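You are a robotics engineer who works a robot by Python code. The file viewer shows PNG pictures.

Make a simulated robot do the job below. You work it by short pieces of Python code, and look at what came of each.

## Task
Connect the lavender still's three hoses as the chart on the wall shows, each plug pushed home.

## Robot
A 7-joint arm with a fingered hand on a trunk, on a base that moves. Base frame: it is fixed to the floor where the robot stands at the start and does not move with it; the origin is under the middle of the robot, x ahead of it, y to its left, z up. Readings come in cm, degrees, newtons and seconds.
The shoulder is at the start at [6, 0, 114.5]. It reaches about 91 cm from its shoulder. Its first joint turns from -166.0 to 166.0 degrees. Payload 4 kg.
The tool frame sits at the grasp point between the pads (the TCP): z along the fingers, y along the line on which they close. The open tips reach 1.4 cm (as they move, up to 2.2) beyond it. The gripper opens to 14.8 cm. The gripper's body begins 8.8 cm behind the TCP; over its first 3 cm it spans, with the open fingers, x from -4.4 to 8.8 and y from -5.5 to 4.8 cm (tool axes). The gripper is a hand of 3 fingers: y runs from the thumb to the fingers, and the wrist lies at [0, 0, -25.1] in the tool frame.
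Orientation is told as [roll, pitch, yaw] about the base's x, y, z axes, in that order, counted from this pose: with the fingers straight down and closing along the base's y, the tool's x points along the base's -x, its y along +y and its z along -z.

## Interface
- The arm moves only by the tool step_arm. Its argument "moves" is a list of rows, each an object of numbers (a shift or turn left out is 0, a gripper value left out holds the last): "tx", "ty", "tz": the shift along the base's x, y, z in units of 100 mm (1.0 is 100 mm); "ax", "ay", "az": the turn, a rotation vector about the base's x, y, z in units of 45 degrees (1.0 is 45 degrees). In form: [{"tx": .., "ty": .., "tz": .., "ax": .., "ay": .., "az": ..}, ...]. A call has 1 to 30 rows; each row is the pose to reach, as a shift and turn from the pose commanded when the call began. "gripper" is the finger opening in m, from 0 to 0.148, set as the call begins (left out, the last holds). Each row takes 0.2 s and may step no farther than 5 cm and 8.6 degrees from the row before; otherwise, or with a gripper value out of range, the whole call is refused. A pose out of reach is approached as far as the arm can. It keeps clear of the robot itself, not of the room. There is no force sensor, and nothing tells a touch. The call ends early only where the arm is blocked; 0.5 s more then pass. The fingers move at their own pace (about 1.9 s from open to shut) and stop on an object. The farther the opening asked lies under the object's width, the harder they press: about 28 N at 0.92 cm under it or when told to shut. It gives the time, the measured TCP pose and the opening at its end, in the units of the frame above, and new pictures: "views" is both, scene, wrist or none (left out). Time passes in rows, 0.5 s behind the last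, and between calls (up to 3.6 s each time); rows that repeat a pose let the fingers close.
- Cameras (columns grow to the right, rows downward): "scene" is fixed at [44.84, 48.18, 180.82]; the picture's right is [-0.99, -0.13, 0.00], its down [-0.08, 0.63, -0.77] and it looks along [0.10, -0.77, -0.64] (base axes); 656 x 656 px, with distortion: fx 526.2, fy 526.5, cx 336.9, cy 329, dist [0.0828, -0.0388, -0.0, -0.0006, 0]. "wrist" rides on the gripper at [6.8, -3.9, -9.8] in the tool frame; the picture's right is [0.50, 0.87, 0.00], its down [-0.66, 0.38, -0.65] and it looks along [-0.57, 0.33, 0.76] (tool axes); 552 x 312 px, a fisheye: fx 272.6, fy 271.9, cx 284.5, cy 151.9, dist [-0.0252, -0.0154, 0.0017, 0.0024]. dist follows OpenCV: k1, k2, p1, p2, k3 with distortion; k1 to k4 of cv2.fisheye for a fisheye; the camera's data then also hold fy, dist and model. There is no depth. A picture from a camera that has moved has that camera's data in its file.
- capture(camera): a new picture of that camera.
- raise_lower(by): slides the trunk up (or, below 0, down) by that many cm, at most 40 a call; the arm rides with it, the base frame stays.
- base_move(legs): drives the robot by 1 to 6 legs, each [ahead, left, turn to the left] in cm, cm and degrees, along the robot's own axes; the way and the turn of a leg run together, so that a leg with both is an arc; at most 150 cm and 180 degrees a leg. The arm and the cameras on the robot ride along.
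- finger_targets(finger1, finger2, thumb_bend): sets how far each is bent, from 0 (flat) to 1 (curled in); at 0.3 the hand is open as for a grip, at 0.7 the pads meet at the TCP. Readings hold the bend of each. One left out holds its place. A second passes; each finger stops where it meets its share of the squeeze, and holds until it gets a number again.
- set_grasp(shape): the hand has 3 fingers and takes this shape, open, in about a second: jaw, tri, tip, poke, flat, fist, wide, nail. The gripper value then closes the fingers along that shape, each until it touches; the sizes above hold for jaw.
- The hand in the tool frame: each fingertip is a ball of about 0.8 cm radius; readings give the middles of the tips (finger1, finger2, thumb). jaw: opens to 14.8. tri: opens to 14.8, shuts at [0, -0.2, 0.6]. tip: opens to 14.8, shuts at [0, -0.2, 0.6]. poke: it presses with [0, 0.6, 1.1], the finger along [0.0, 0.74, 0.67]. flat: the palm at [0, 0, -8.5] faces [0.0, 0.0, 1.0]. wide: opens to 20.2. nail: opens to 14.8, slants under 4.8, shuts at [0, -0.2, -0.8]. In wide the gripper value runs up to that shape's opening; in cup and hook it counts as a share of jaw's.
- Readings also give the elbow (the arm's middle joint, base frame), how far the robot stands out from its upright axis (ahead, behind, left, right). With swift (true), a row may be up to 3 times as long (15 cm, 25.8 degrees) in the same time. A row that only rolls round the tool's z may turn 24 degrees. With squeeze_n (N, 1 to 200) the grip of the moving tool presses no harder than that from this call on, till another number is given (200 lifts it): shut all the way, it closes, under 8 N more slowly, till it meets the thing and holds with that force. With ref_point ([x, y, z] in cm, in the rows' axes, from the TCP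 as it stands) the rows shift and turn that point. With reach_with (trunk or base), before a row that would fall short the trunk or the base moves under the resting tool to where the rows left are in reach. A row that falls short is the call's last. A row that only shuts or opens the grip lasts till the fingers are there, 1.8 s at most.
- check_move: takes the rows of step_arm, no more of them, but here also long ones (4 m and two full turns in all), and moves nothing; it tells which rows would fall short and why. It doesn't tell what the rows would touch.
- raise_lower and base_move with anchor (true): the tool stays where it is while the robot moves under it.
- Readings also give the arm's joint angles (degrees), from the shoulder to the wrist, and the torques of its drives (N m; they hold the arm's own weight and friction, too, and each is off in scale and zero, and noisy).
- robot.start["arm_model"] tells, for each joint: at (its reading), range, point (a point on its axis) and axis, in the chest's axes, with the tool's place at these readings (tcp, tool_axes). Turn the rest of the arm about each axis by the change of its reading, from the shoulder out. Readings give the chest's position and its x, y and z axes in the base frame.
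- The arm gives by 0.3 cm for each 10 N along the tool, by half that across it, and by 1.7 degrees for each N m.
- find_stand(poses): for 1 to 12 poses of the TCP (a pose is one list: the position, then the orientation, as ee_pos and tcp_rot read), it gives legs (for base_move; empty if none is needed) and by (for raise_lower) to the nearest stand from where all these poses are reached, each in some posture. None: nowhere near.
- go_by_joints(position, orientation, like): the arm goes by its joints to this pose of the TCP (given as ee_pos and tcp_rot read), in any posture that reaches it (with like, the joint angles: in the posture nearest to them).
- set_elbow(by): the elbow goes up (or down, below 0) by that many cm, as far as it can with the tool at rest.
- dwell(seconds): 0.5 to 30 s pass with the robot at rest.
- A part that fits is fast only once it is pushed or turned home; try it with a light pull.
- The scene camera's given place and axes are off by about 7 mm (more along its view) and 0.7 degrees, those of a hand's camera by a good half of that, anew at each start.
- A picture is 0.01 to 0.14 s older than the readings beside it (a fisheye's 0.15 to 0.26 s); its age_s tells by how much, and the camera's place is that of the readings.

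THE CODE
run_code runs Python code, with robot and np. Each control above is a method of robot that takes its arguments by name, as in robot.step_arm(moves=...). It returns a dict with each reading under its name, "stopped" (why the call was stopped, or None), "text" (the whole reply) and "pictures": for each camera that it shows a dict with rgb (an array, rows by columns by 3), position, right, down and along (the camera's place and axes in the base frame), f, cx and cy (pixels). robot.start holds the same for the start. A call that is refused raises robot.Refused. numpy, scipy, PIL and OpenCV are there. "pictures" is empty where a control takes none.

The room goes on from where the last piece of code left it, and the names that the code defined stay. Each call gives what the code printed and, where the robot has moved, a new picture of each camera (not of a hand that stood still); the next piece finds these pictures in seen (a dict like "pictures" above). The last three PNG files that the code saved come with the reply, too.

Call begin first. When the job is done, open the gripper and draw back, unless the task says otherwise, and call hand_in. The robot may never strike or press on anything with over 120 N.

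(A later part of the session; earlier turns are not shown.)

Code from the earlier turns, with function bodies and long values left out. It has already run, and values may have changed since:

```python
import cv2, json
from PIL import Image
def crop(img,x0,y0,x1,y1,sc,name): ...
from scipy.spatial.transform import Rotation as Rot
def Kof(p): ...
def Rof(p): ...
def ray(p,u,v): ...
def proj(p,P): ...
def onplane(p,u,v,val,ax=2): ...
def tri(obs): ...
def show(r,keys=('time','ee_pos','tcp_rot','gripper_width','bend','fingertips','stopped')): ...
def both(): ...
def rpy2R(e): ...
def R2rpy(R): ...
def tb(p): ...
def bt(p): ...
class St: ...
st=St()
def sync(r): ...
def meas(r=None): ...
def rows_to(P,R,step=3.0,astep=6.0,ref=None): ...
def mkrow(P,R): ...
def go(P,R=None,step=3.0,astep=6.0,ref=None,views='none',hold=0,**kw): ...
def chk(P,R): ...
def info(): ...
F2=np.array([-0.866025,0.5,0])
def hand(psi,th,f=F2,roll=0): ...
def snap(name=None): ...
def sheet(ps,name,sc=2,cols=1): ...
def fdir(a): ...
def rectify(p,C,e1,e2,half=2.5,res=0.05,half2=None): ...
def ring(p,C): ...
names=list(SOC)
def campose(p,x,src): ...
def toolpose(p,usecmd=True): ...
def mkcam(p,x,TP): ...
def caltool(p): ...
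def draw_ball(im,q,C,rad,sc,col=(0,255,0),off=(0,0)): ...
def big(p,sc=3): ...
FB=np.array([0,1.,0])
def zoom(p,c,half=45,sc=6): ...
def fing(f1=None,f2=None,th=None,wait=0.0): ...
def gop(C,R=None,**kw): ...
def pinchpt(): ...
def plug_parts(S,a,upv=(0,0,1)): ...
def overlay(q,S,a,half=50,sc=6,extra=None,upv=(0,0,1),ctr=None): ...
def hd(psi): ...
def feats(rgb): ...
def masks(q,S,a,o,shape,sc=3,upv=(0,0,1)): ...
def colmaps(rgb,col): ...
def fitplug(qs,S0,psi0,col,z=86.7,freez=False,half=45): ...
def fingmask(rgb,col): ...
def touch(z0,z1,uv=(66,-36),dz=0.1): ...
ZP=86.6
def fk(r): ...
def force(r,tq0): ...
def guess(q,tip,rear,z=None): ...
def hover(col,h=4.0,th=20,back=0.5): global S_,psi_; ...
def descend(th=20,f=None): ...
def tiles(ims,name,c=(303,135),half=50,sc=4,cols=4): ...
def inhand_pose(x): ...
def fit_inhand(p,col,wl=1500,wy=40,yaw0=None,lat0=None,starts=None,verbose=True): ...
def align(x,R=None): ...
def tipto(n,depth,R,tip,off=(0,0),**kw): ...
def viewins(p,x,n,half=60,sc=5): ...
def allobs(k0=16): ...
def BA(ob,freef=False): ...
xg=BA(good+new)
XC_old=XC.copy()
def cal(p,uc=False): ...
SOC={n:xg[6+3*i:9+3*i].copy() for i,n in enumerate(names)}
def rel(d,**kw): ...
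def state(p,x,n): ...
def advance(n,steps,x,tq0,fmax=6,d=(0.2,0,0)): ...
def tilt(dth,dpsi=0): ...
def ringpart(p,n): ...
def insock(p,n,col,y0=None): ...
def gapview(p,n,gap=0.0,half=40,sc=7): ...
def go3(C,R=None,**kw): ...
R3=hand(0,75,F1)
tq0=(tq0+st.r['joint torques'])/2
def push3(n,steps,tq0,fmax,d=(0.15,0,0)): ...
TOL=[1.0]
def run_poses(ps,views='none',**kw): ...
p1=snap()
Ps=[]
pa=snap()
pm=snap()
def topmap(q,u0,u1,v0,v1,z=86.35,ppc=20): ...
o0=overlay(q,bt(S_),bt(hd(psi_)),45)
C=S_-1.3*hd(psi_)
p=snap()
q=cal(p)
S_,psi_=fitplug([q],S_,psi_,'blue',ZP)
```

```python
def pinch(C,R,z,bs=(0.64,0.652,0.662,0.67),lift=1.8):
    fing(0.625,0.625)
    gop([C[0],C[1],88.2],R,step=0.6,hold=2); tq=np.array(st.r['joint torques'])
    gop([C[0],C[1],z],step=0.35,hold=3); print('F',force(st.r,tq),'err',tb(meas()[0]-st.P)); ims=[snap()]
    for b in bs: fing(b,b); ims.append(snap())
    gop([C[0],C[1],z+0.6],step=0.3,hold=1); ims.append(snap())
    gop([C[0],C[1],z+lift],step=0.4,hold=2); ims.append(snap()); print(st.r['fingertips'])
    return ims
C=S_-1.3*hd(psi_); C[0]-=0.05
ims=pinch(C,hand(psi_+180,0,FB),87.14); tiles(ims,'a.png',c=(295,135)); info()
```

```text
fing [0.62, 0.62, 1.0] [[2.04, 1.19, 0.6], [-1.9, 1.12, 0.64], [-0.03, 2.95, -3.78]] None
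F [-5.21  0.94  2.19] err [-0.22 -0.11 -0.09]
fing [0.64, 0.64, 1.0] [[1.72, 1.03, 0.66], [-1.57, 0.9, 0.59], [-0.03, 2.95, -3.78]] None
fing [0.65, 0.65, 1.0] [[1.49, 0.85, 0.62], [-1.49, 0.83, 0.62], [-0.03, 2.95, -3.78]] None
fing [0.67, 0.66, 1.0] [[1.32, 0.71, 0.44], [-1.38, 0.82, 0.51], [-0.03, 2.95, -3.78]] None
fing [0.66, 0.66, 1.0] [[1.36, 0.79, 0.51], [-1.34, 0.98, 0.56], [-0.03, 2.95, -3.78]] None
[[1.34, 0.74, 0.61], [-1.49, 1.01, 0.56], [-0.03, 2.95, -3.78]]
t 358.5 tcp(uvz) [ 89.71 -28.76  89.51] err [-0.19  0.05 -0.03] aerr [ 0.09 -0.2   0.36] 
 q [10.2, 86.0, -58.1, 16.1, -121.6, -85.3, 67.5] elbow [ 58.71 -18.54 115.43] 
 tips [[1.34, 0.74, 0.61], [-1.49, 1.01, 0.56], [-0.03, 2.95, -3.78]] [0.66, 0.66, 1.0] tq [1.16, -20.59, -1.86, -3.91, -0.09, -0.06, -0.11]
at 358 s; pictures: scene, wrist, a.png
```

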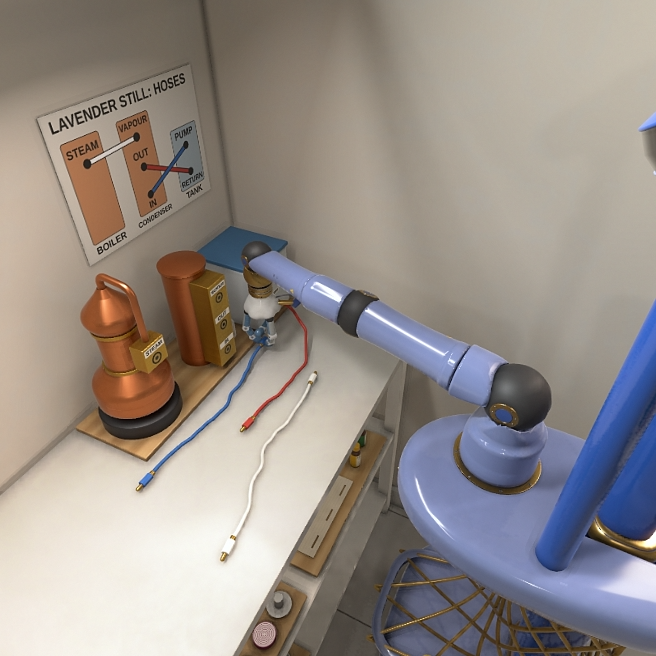

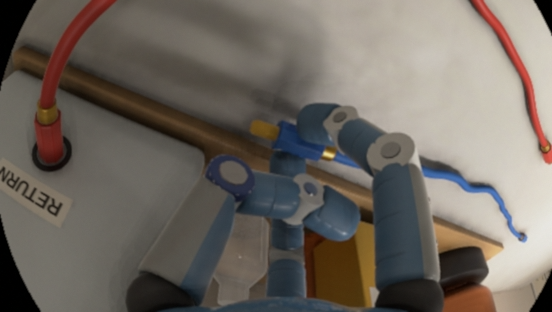

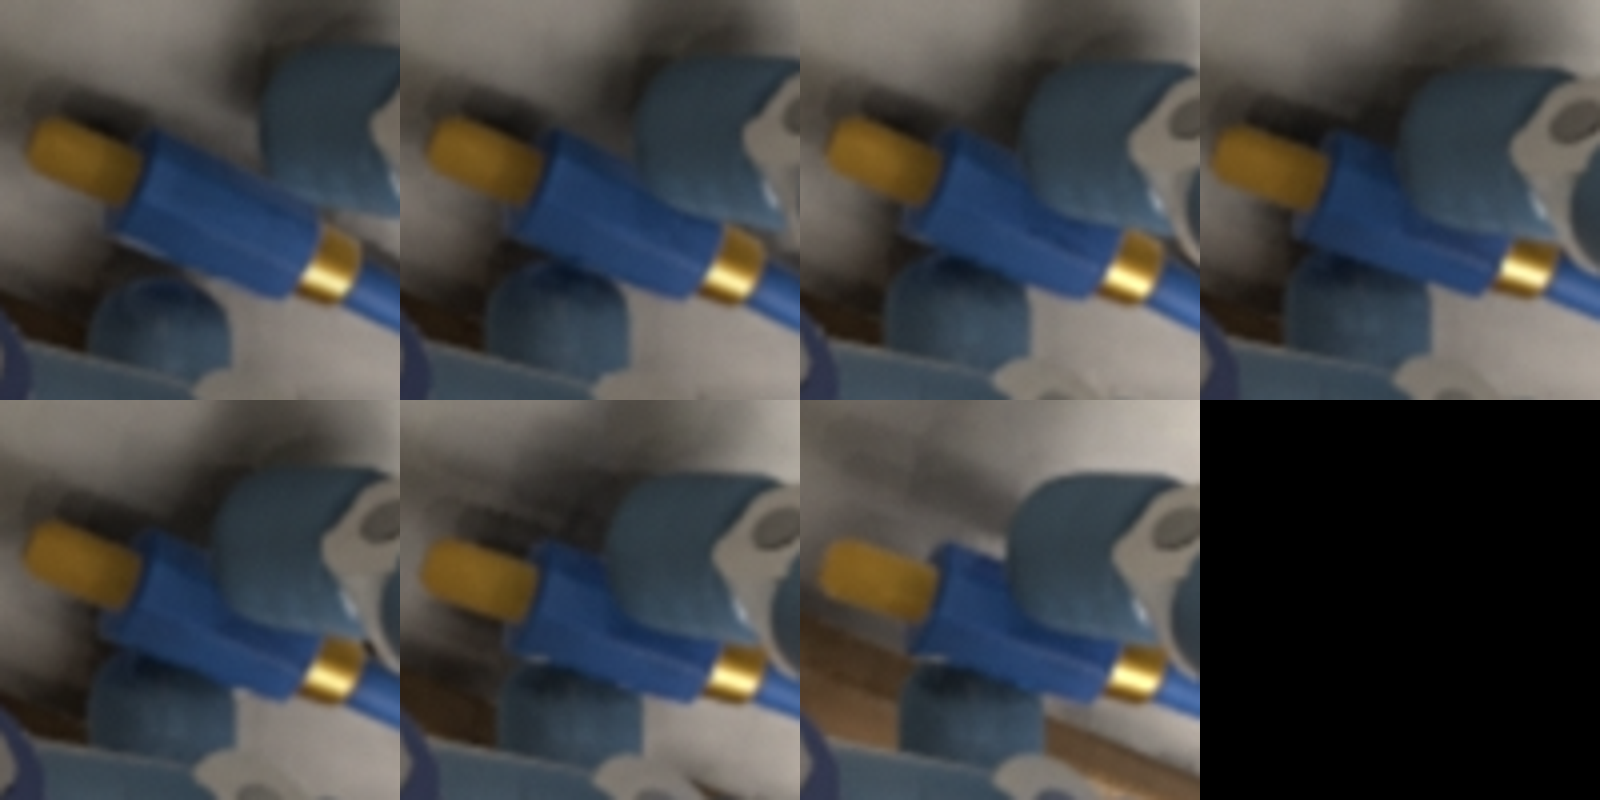

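```python
gop([84.8,-29.5,88.5],hand(116,0,FB),step=0.5,astep=3,hold=1); i0=snap()
gop([84.8,-29.5,87.25],step=0.35,hold=2); i1=snap()
fing(0.64,0.64); fing(0.6,0.6)
gop([84.8,-29.5,90.5],step=0.8,hold=2); p=snap(); q=cal(p)
S_,psi_=fitplug([q],np.array([84.8,-29.5,ZP])+1.3*hd(-64),-64,'blue',ZP); print(S_,psi_)
Image.fromarray(overlay(q,bt(S_),bt(hd(psi_)),45)).save('a.png'); info()
```

```text
fing [0.63, 0.64, 1.0] [[1.79, 1.03, 0.62], [-1.73, 0.93, 0.64], [-0.03, 2.95, -3.78]] None
fing [0.6, 0.6, 1.0] [[2.32, 1.39, 0.58], [-2.24, 1.37, 0.6], [-0.03, 2.95, -3.78]] None
[ 85.2  -31.01  86.6 ] -80.95482642910983
t 365.9 tcp(uvz) [ 85.21 -30.28  91.18] err [ 0.03 -0.    0.08] aerr [ 0.22 -0.23  0.05] 
 q [-0.6, 72.4, -52.9, 51.9, -127.6, -74.6, 24.0] elbow [ 59.24 -12.26 122.61] 
 tips [[2.32, 1.39, 0.58], [-2.24, 1.37, 0.6], [-0.03, 2.95, -3.78]] [0.6, 0.6, 1.0] tq [1.15, -19.0, -4.09, -4.56, -0.04, -0.06, -0.14]
at 366 s; pictures: scene, wrist, a.png
```

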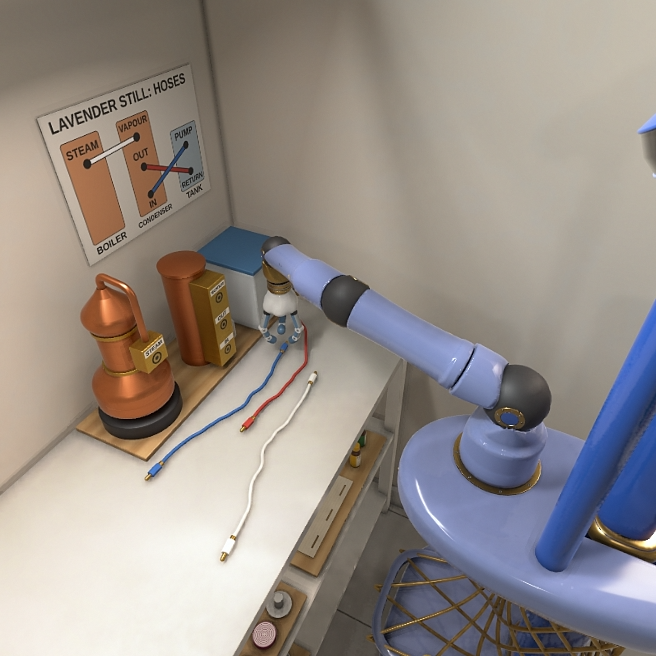

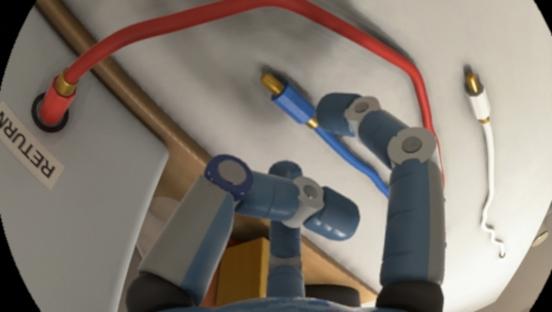

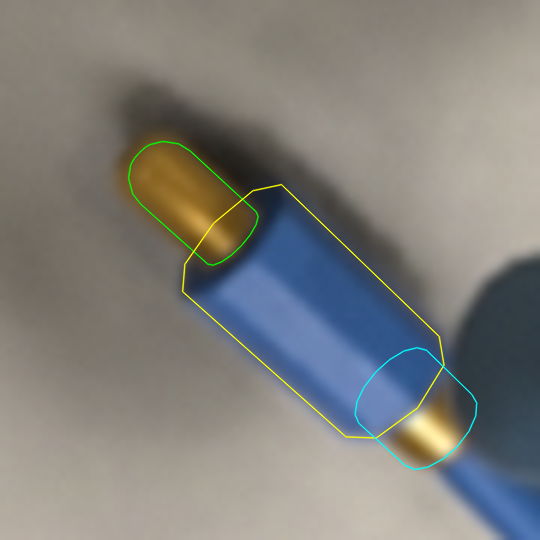

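```python
gop([82,-28,98]); gop([64,-14,112],hand(40,15,FB),astep=7); info()
def byjoints(P,R,like):
    r=robot.go_by_joints(position=[float(v) for v in P],orientation=[float(v) for v in R2rpy(R)],like=like); st.r=r
    Pm,Rm=meas(r); print('byjoints',r['stopped'],np.linalg.norm(Pm-P),r['joint angles']); st.P=np.array(P,float); st.R=R
    if r['stopped'] or np.linalg.norm(Pm-P)>0.6: sync(r); raise RuntimeError('joints')
byjoints(bt([64,-14,112]),hand(0,20,FB),[0,10,0,110,0,40,-10]); info()
gop([80,-27,97],hand(-70,20,FB)); info()
C=S_-1.5*hd(psi_)
gop([C[0],C[1]+0.3,90.6],hand(-73,20,FB),step=1,hold=2); p=snap(); q=cal(p)
S_,psi_=fitplug([q],S_,psi_,'blue',ZP); print(S_,psi_); info()
Image.fromarray(overlay(q,bt(S_),bt(hd(psi_)),45)).save('a.png')
```

```text
t 369.7 tcp(uvz) [ 63.24 -14.6  112.33] err [ 0.    0.04 -0.02] aerr [ 0.15 -0.65 -0.25] 
 q [-65.2, 33.5, -103.5, 119.0, -129.7, -73.9, 83.6] elbow [ 37.15   4.72 142.86] 
 tips [[2.32, 1.39, 0.58], [-2.24, 1.37, 0.6], [-0.03, 2.95, -3.78]] [0.6, 0.6, 1.0] tq [0.95, -6.04, -3.74, -5.8, 0.14, -0.16, -0.12]
byjoints None 0.1741395413541394 [8.0, -6.7, -0.1, 126.5, 3.9, 40.5, -10.4]
t 373.4 tcp(uvz) [ 63.92 -13.87 111.91] err [-0.08  0.13 -0.09] aerr [-0.3   0.1  -0.15] 
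 q [8.0, -6.7, -0.1, 126.5, 3.9, 40.5, -10.4] elbow [ 25.98  -9.6  148.36] 
 tips [[2.32, 1.39, 0.58], [-2.24, 1.37, 0.6], [-0.03, 2.95, -3.78]] [0.6, 0.6, 0.99] tq [0.69, -5.18, -0.02, -6.79, 0.09, -0.43, -0.14]
t 376.3 tcp(uvz) [ 79.58 -26.02  97.14] err [-0.07  0.02 -0.13] aerr [ 0.12  0.26 -0.05] 
 q [-0.2, 39.7, -13.8, 90.4, -12.8, 41.7, 69.4] elbow [ 50.55 -10.69 138.39] 
 tips [[2.32, 1.39, 0.58], [-2.24, 1.37, 0.6], [-0.03, 2.95, -3.78]] [0.6, 0.6, 1.0] tq [0.83, -15.67, -1.29, -5.72, -0.34, -0.29, -0.07]
[ 85.17 -31.12  86.6 ] -79.46922253163261
t 378.7 tcp(uvz) [ 84.71 -28.18  90.71] err [ 0.05  0.07 -0.16] aerr [-0.15  0.16  0.15] 
 q [2.6, 54.5, -13.3, 74.4, -10.4, 43.3, 70.5] elbow [ 55.69 -11.95 131.13] 
 tips [[2.32, 1.39, 0.58], [-2.24, 1.37, 0.6], [-0.03, 2.95, -3.78]] [0.6, 0.6, 1.0] tq [0.86, -18.6, -1.58, -5.82, -0.3, -0.27, -0.08]
at 379 s; pictures: scene, wrist, a.png
```

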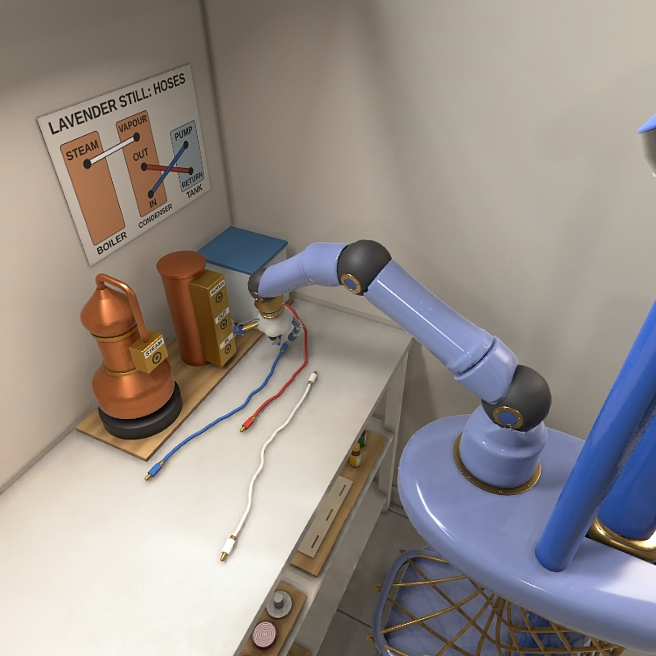

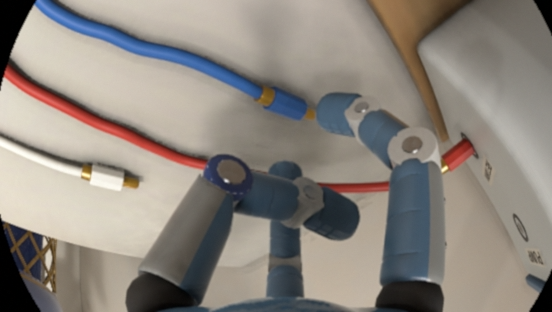

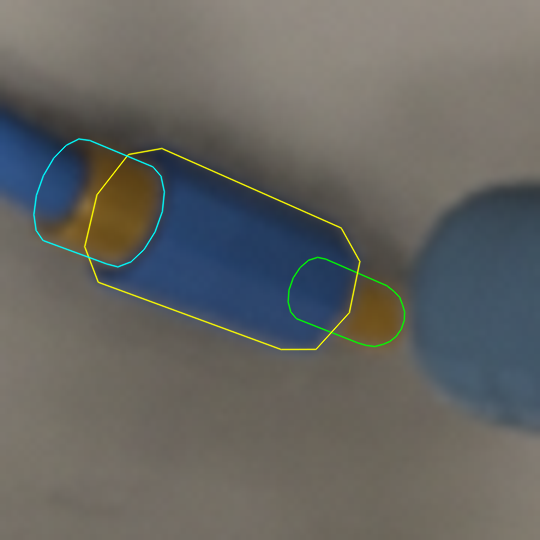

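```python
C=S_-1.5*hd(psi_)
ims=pinch(C,hand(-74,22,FB),87.18,bs=(0.64,0.652,0.662,0.668,0.674)); tiles(ims,'a.png'); info()
```

```text
fing [0.62, 0.62, 1.0] [[1.91, 1.06, 0.6], [-1.99, 1.04, 0.57], [-0.03, 2.95, -3.78]] None
F [ 0.29 -0.11 -0.07] err [-0.   -0.02 -0.08]
fing [0.64, 0.64, 1.0] [[1.6, 0.93, 0.6], [-1.73, 1.01, 0.68], [-0.03, 2.95, -3.78]] None
fing [0.65, 0.65, 1.0] [[1.49, 0.8, 0.58], [-1.48, 0.86, 0.56], [-0.03, 2.95, -3.78]] None
fing [0.66, 0.66, 1.0] [[1.31, 0.72, 0.55], [-1.37, 0.67, 0.62], [-0.03, 2.95, -3.78]] None
fing [0.67, 0.65, 1.0] [[1.27, 0.79, 0.42], [-1.4, 0.69, 0.85], [-0.03, 2.95, -3.78]] None
fing [0.66, 0.66, 1.0] [[1.18, 1.07, 0.51], [-1.35, 0.58, 0.66], [-0.03, 2.95, -3.78]] None
[[1.21, 0.72, 0.57], [-1.16, 0.69, 0.61], [0.07, 2.79, -4.03]]
t 391.6 tcp(uvz) [ 84.71 -28.7   89.15] err [ 0.1  -0.05 -0.06] aerr [-0.    0.    0.15] 
 q [1.1, 56.5, -15.3, 75.0, -10.9, 40.6, 73.1] elbow [ 55.96 -11.39 130.14] 
 tips [[1.21, 0.72, 0.57], [-1.16, 0.69, 0.61], [0.07, 2.79, -4.03]] [0.67, 0.67, 1.0] tq [1.06, -18.02, -1.69, -5.91, -0.29, -0.21, -0.09]
at 392 s; pictures: scene, wrist, a.png
```

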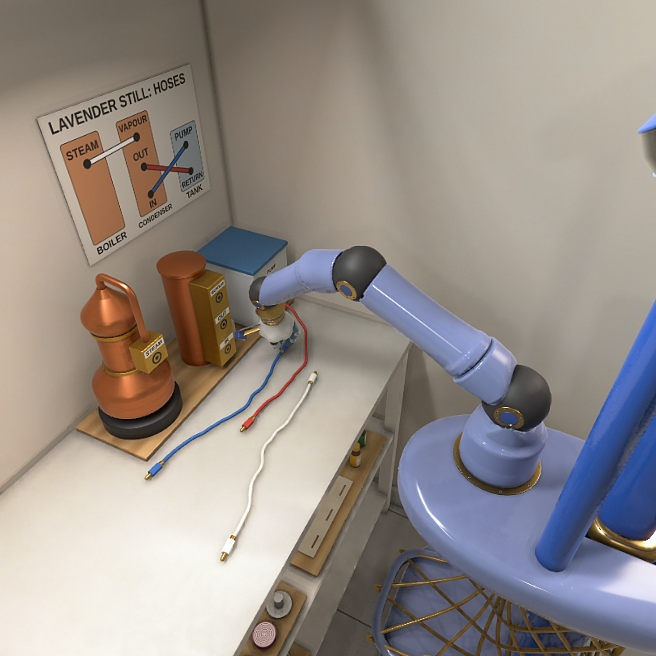

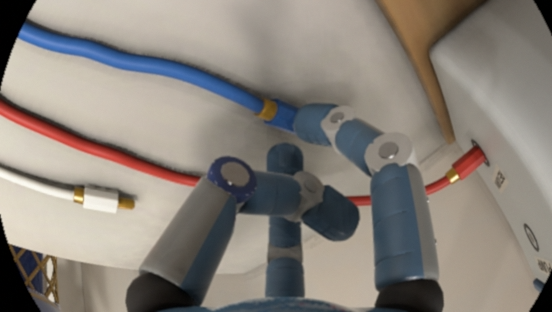

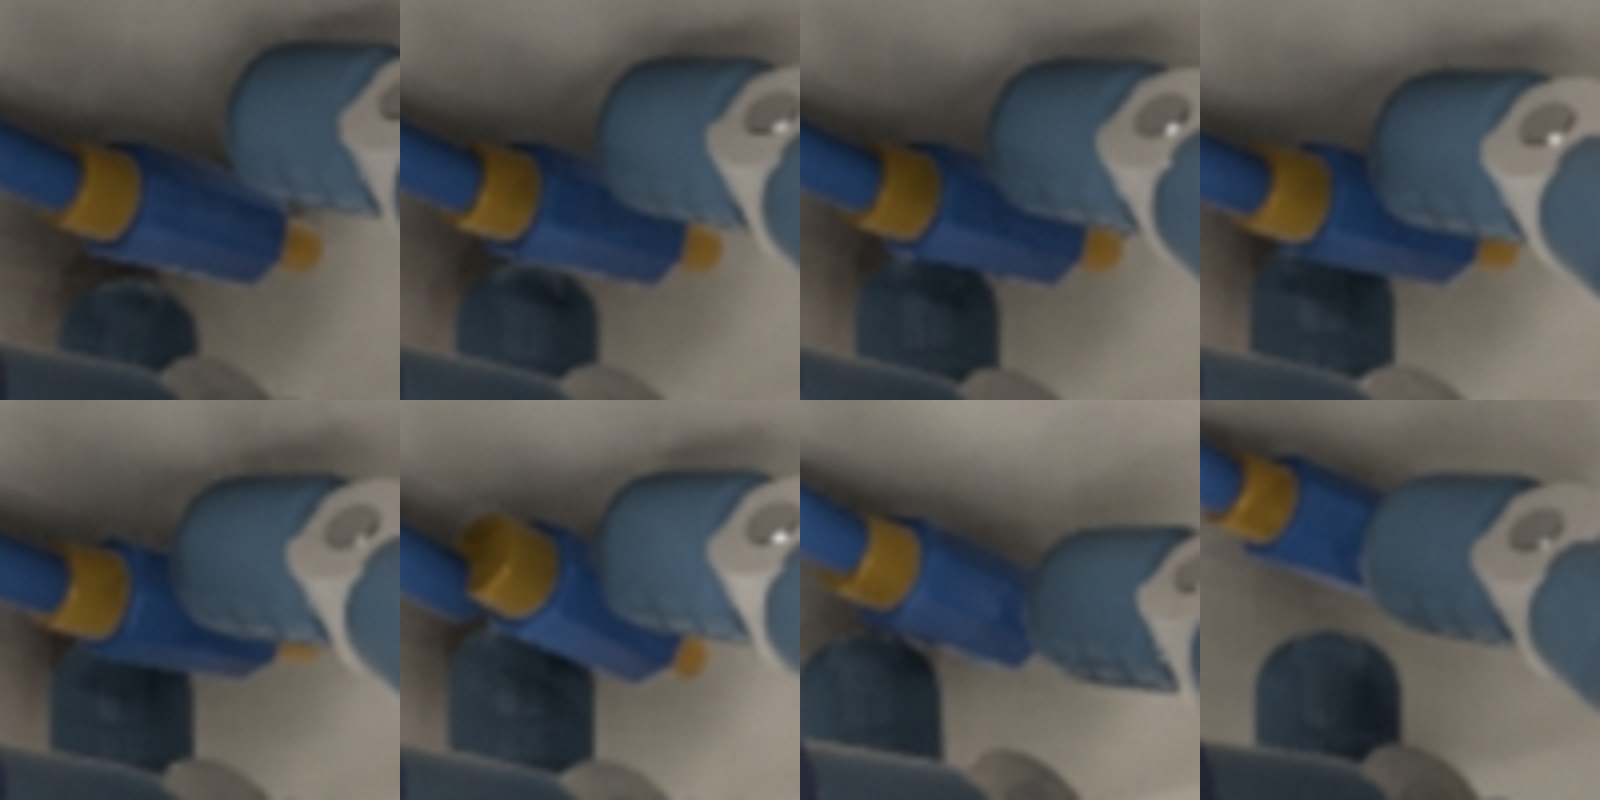

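```python
fing(0.6,0.6); gop([C[0],C[1]+0.3,90.6],step=1,hold=2); p=snap(); q=cal(p)
S_,psi_=fitplug([q],S_,psi_,'blue',ZP); print(S_,psi_)
Image.fromarray(overlay(q,bt(S_),bt(hd(psi_)),45)).save('b.png')
def settle(C,R):
    # go down till the tips just feel the table, then stand 0.1 above
    fing(0.635,0.635)
    gop([C[0],C[1],88.0],R,step=0.6,hold=2); tq=[st.r['joint torques']]
    for z in (87.7,87.5): gop([C[0],C[1],z],hold=1); tq.append(st.r['joint torques'])
    tq0=np.mean(tq,0); log=[]
    for z in np.arange(87.3,86.65,-0.07):
        gop([C[0],C[1],z],hold=1); F=force(st.r,tq0); log.append((round(float(z),2),round(float(F[2]),1)))
        if F[2]>2.5: break
    z0=z+F[2]/30; print(log,z0); return z0
C=S_-1.45*hd(psi_)
z0=settle(C,hand(max(psi_,-75),20,FB)); gop([C[0],C[1],z0+0.3],hold=1); gop([C[0],C[1],z0+0.13],hold=1); ims=[snap()]
for b in (0.65,0.659,0.665): fing(b,b); ims.append(snap())
gop([C[0],C[1],z0+0.6],step=0.15,hold=1); ims.append(snap()); print(st.r['fingertips'])
tiles(ims,'a.png',cols=3)
```

```text
fing [0.6, 0.6, 0.99] [[2.27, 1.36, 0.64], [-2.31, 1.32, 0.61], [0.05, 2.79, -3.88]] None
[ 84.93 -31.36  86.6 ] -82.43897749754508
fing [0.63, 0.63, 1.0] [[1.83, 0.95, 0.63], [-1.8, 0.97, 0.7], [0.05, 2.79, -3.88]] None
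[(87.3, 0.1), (87.23, -0.1), (87.16, -0.1), (87.09, 0.0), (87.02, -0.2), (86.95, 2.3), (86.88, 2.9)] 86.97652185669183
fing [0.65, 0.65, 1.0] [[1.48, 0.8, 0.57], [-1.45, 0.9, 0.57], [0.05, 2.79, -3.88]] None
fing [0.65, 0.65, 1.0] [[1.48, 0.8, 0.57], [-1.45, 0.9, 0.57], [0.05, 2.79, -3.88]] None
fing [0.66, 0.66, 1.0] [[1.25, 0.69, 0.65], [-1.4, 0.71, 0.58], [0.05, 2.79, -3.88]] None
[[1.3, 0.62, 0.58], [-1.4, 0.71, 0.58], [0.05, 2.79, -3.88]]
at 408 s; pictures: scene, wrist, b.png, a.png
```

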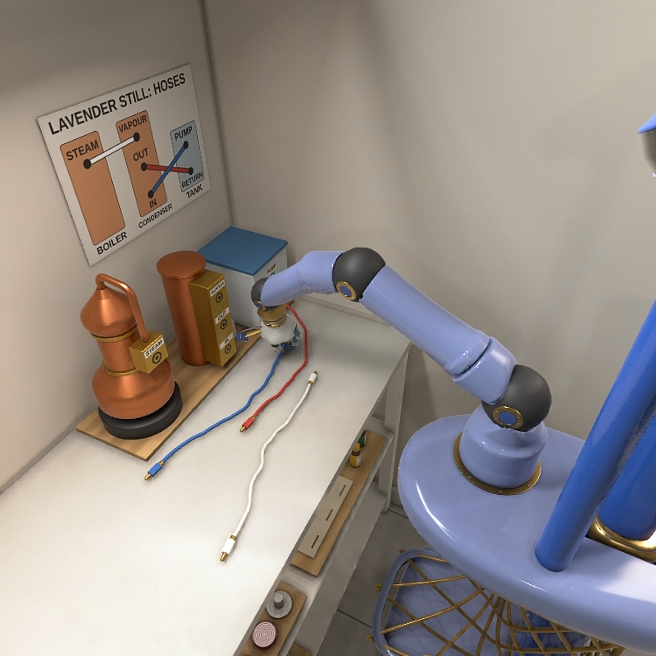

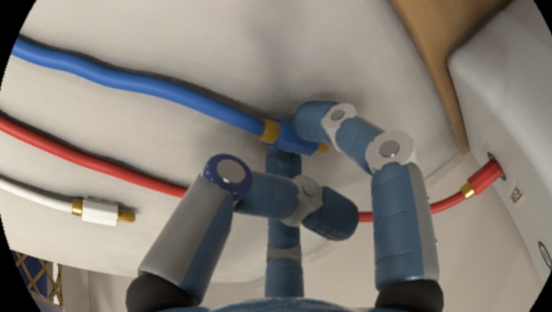

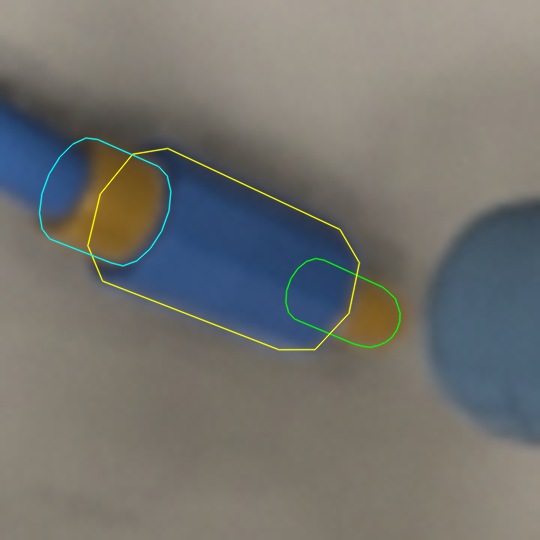

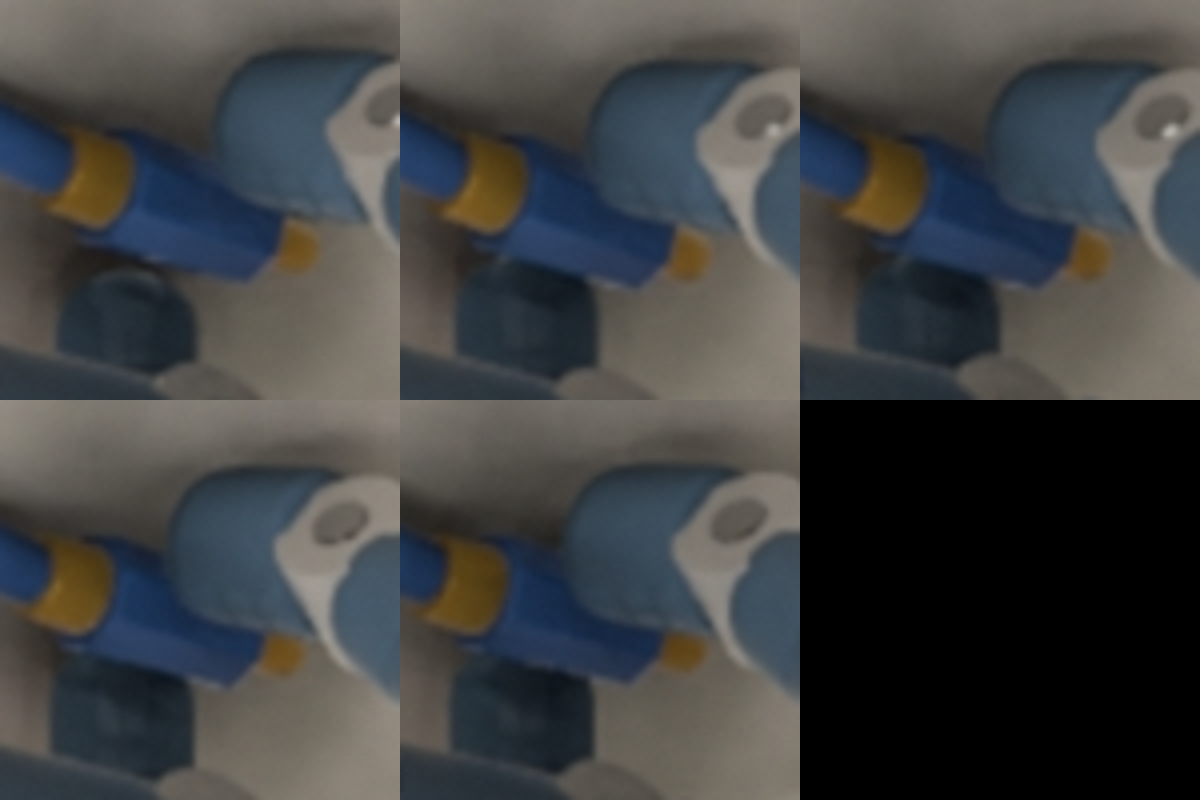

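```python
gop([C[0],C[1],z0+1.4],step=0.2,hold=1); ims=[snap()]
for b in (0.676,): fing(b,b,wait=0.5); ims.append(snap())
gop([C[0],C[1],z0+3],step=0.3,hold=1); ims.append(snap()); print(st.r['fingertips'])
tiles(ims,'a.png',cols=3); x,o=fit_inhand(ims[-1],'blue'); Image.fromarray(o).save('b.png')
```

```text
fing [0.66, 0.65, 0.99] [[1.32, 0.78, 0.52], [-1.33, 0.9, 0.67], [0.05, 2.79, -3.88]] None
[[1.32, 0.78, 0.52], [-1.33, 0.9, 0.67], [0.05, 2.79, -3.88]]
inhand [-0.03  1.17 -0.44  2.08 13.91 53.21] yaw0 3.5 tip [0.06 3.21 1.64] axis-mid [-0.03 -0.11  0.43] behind shoulder 1.2 cost 75.2 73.3
at 413 s; pictures: scene, wrist, a.png, b.png
```

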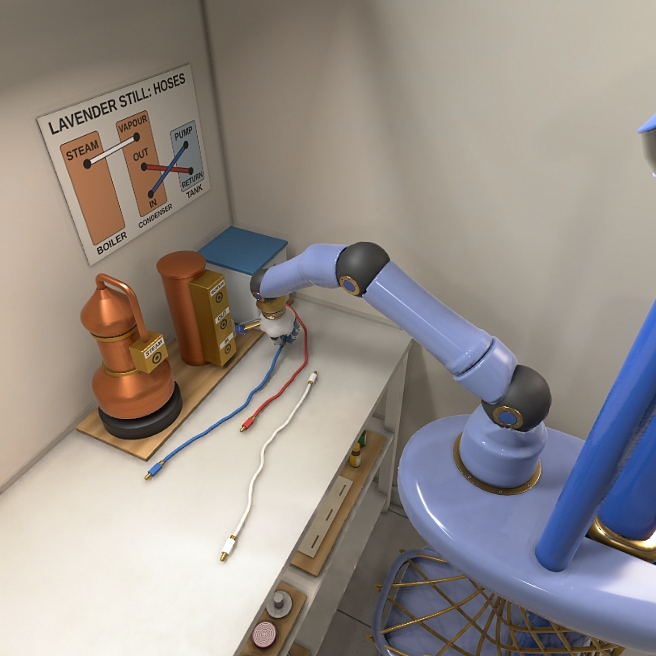

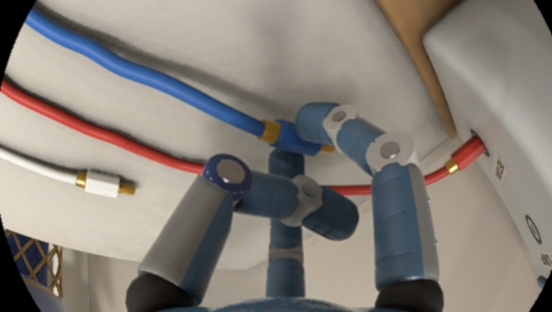

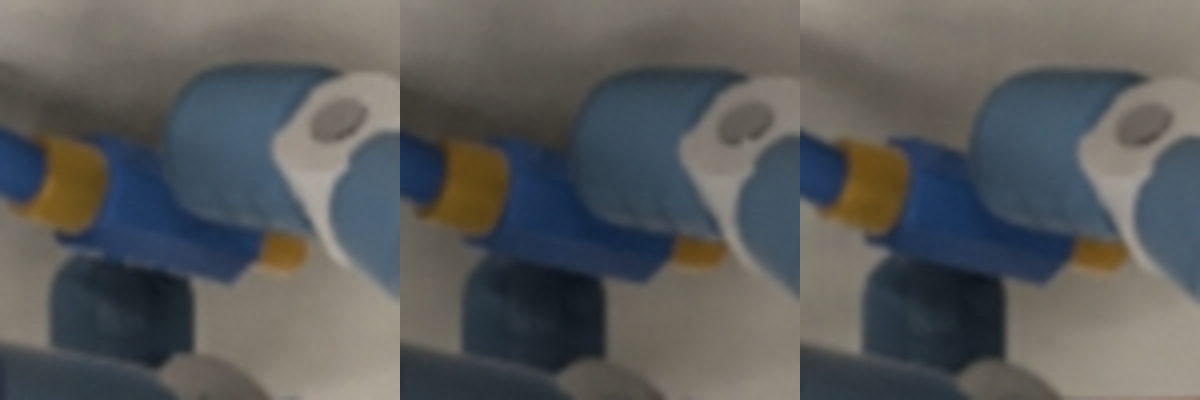

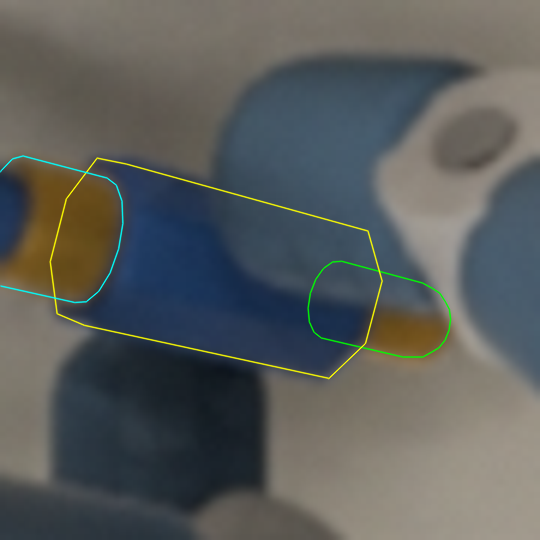

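```python
ims=[]
for P,psi in [((84,-31.5,94),-60),((84,-35,98.5),-40),((85,-39,100.5),-15),((86.5,-40.4,100.8),0)]:
    gop(P,hand(psi,20,FB),step=0.6,astep=3,hold=2); ims.append(snap()); print(st.r['fingertips'])
info(); tiles(ims,'a.png'); XH,o=fit_inhand(ims[-1],'blue'); Image.fromarray(o).save('b.png')
for p in ims[1:3]:
    X,sc,_=ring(cal(p),SOC['PUMP']); print(X-SOC['PUMP'],round(sc,2))
```

```text
[[1.29, 0.78, 0.58], [-1.33, 0.9, 0.67], [0.05, 2.79, -3.88]]
[[1.29, 0.78, 0.58], [-1.33, 0.9, 0.67], [0.05, 2.79, -3.88]]
[[1.29, 0.78, 0.58], [-1.33, 0.9, 0.67], [0.05, 2.79, -3.88]]
[[1.29, 0.78, 0.58], [-1.33, 0.9, 0.67], [0.05, 2.79, -3.88]]
t 421.7 tcp(uvz) [ 85.35 -40.49 100.97] err [-0.13 -0.09 -0.1 ] aerr [ 0.1  -0.   -0.15] 
 q [43.7, 51.7, 24.4, 62.7, -11.3, 51.0, -24.8] elbow [ 47.54 -27.84 132.76] 
 tips [[1.29, 0.78, 0.58], [-1.33, 0.9, 0.67], [0.05, 2.79, -3.88]] [0.66, 0.65, 0.99] tq [1.09, -18.68, 2.55, -6.43, 0.08, -0.45, -0.08]
inhand [-0.03  1.16 -0.53 -0.81  4.9  30.47] yaw0 3.1 tip [-0.06  3.33  1.34] axis-mid [-0.01 -0.04  0.5 ] behind shoulder 1.19 cost 272.9 266.6
[ 0.   -0.02  0.05] 0.98
[ 0.   -0.93 -0.34] 0.16
at 422 s; pictures: scene, wrist, a.png, b.png
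```

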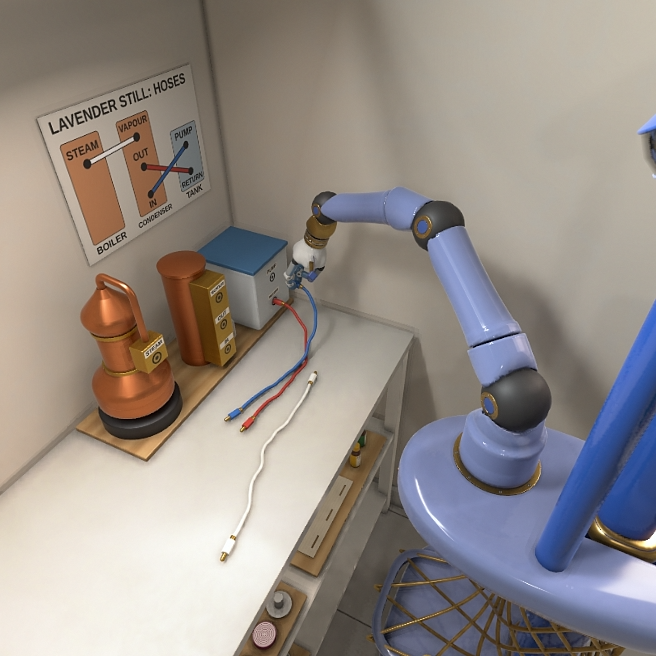

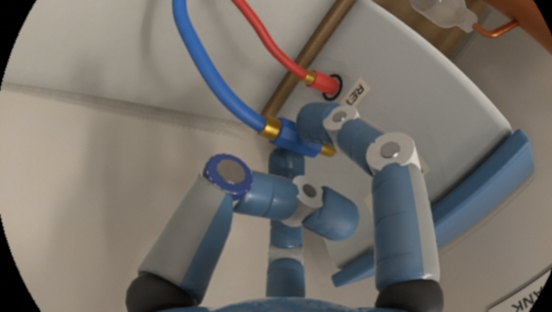

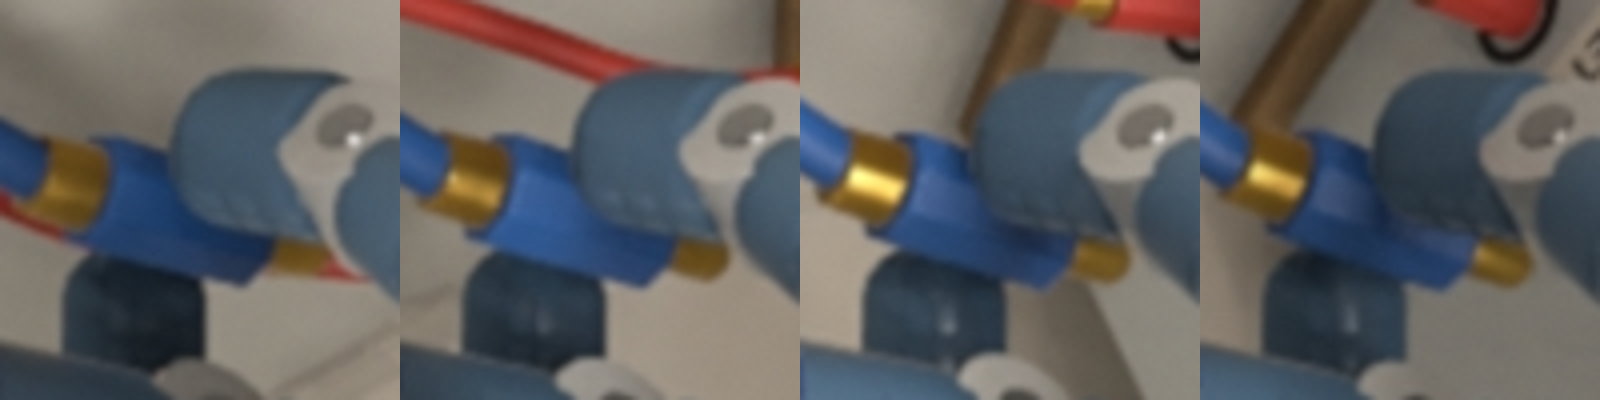

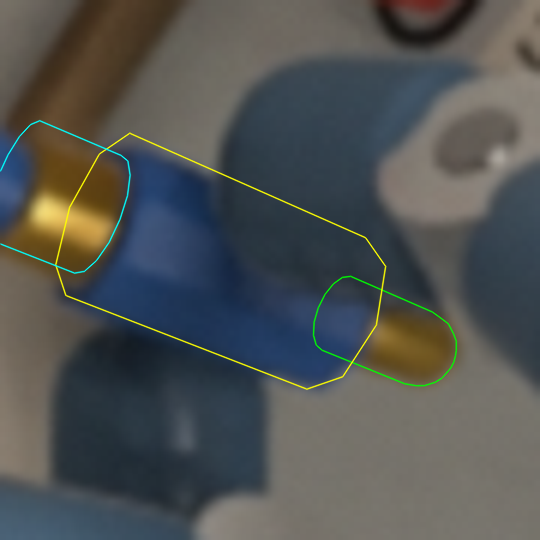

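```python
im=ims[-1]['rgb'].astype(float)+5
for n_,(x_,y_) in dict(fer=(271,123),fer2=(273,127),noz=(327,152),wood=(275,105),wood2=(280,100),wood3=(271,110)).items():
    c=im[y_,x_]; print(n_,c,round((c[0]-c[1])/c.sum(),3),round((c[1]-c[2])/c.sum(),3))
def colmaps(rgb,col):
    f=rgb.astype(np.float32)+5; R_,G_,B_=f[...,0],f[...,1],f[...,2]; s=R_+G_+B_
    rg=(R_-G_)/s; gb=(G_-B_)/s
    sg=lambda x:1/(1+np.exp(-np.clip(x,-30,30)))
    brass=sg((gb-0.125)/0.015)*sg((0.22-rg)/0.02)
    if col=='red': body=sg((rg-0.17)/0.03)*sg((0.12-gb)/0.02)
    elif col=='blue': body=sg((-gb-0.115)/0.02)
    else: body=None
    return brass,body
XH,o=fit_inhand(ims[-1],'blue')
def lineup(n,x,depth,extra=6,off=(0,0),step=0.6):
    S,a,upv=inhand_pose(x); Ri,tip=align(x); Ri=Rot.from_rotvec(bt([0,-np.radians(extra),0])).as_matrix()@Ri
    tipto(n,depth,Ri,tip,off=off,step=step,astep=3,hold=1)
lineup('PUMP',XH,-0.8,6); p=snap(); tq0=np.array(st.r['joint torques']); XH,o2=fit_inhand(p,'blue'); X,imr=ringpart(p,'PUMP')
print(state(p,XH,'PUMP'),X-SOC['PUMP']); info()
Image.fromarray(np.hstack([o,viewins(p,XH,'PUMP',54,5)])).save('a.png')
```

```text
fer [103.  74.  25.] 0.144 0.243
fer2 [145. 112.  44.] 0.11 0.226
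noz [116.  90.  38.] 0.107 0.213
wood [89. 69. 47.] 0.098 0.107
wood2 [80. 63. 42.] 0.092 0.114
wood3 [100.  77.  52.] 0.1 0.109
inhand [-0.04  1.18 -0.5   0.43  7.39 17.9 ] yaw0 3.1 tip [-0.02  3.31  1.42] axis-mid [-0.02 -0.06  0.46] behind shoulder 1.2 cost 90.2 86.5
inhand [-0.05  1.18 -0.48  0.89  6.07 68.81] yaw0 3.1 tip [-0.01  3.33  1.34] axis-mid [-0.03 -0.05  0.45] behind shoulder 1.2 cost 86.2 82.8
(array([-0.8 ,  0.08,  0.13]), array([0.99, 0.01, 0.13])) [ 0.   -0.1  -0.09]
t 423.5 tcp(uvz) [ 89.35 -40.35 101.04] err [ 0.    0.01 -0.1 ] aerr [ 0.1  -0.21  0.29] 
 q [33.1, 67.8, 21.1, 27.2, -13.9, 74.1, -24.1] elbow [ 54.03 -26.5  124.38] 
 tips [[1.29, 0.78, 0.58], [-1.33, 0.9, 0.67], [0.05, 2.79, -3.88]] [0.66, 0.65, 1.0] tq [1.24, -20.75, 1.47, -6.38, 0.02, -0.35, -0.07]
at 424 s; pictures: scene, wrist, a.png
```

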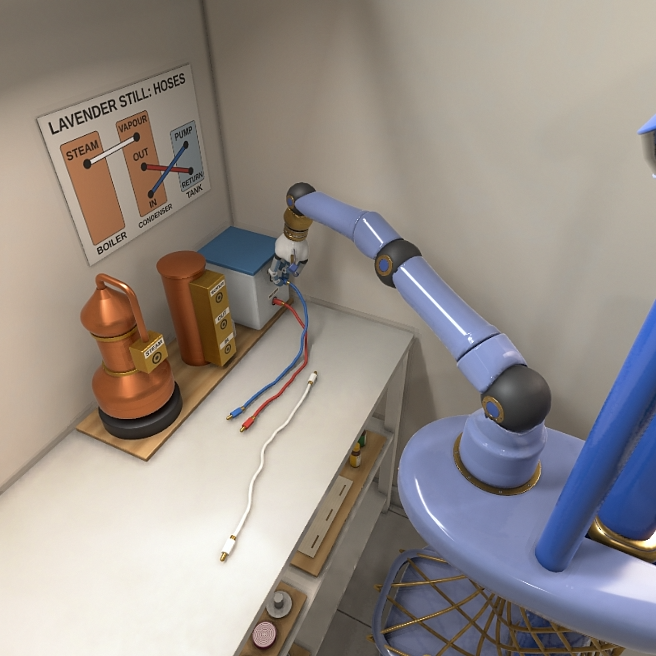

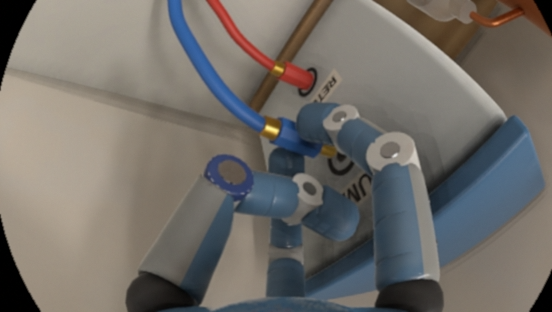

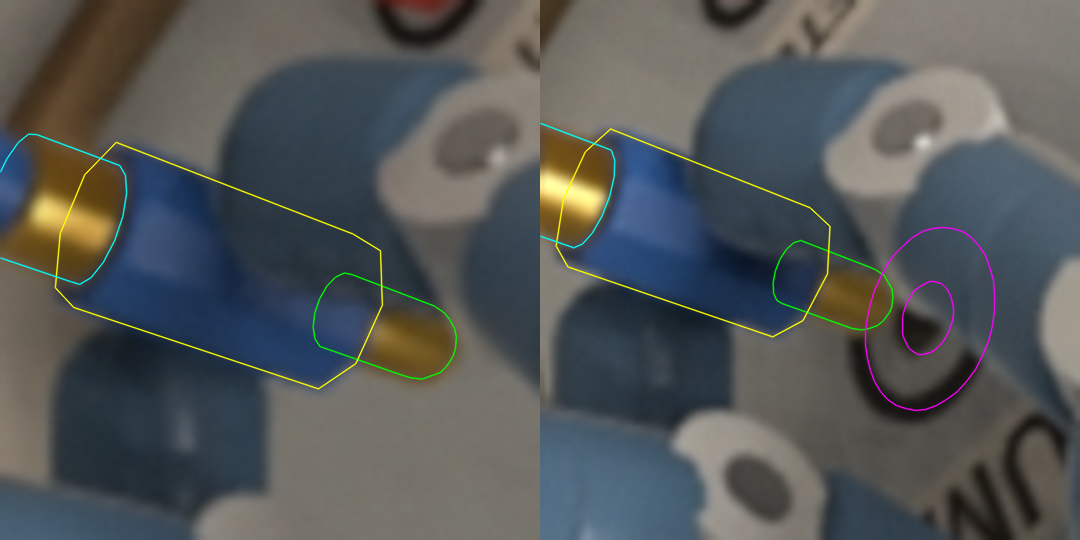

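```python
rel([0.45,-0.13,-0.19],hold=1); tq0=np.array(st.r['joint torques']); out=[snap()]
out+=advance('PUMP',4,XH,tq0,5,d=(0.18,0,0.01))
tiles(out,'a.png',c=(315,145),half=55,sc=5,cols=3); info()
r_=insock(out[-1],'PUMP','blue'); Image.fromarray(r_[1]).save('b.png')
```

```text
0 tip [-0.24 -0.05 -0.05] F [ 0.1 -0.1  0.1] err [-0.14  0.   -0.09] [ 1.29  0.78  0.58 -1.33  0.9   0.67]
1 tip [-0.13  0.   -0.18] F [-0.1 -0.1  0.3] err [-0.18  0.05 -0.2 ] [ 1.29  0.78  0.58 -1.33  0.9   0.67]
2 tip [-0.13 -0.   -0.18] F [ 0.2 -0.2 -0.2] err [-0.36  0.04 -0.21] [ 1.29  0.78  0.58 -1.33  0.9   0.67]
3 tip [-0.02  0.09 -0.14] F [ 0.4 -0.  -0.4] err [-0.48  0.2  -0.25] [ 1.29  0.78  0.58 -1.33  0.9   0.67]
t 426.9 tcp(uvz) [ 90.04 -40.29 100.74] err [-0.48  0.2  -0.25] aerr [ 0.1  -0.31  0.29] 
 q [29.6, 76.3, 18.2, 10.6, -11.7, 81.4, -26.1] elbow [ 55.74 -25.35 119.68] 
 tips [[1.29, 0.78, 0.58], [-1.33, 0.9, 0.67], [0.05, 2.79, -3.88]] [0.66, 0.65, 1.0] tq [1.21, -21.44, 1.03, -6.49, 0.0, -0.27, -0.08]
gap 1.34 gap(ray-corrected) 1.1 axis at face [0.17 0.23] yaw,pitch [ 1.7 11.6] ring [-0.02 -0.13] x [-0.04  1.18 -0.42  0.19  0.19  2.21]
at 427 s; pictures: scene, wrist, a.png, b.png
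```

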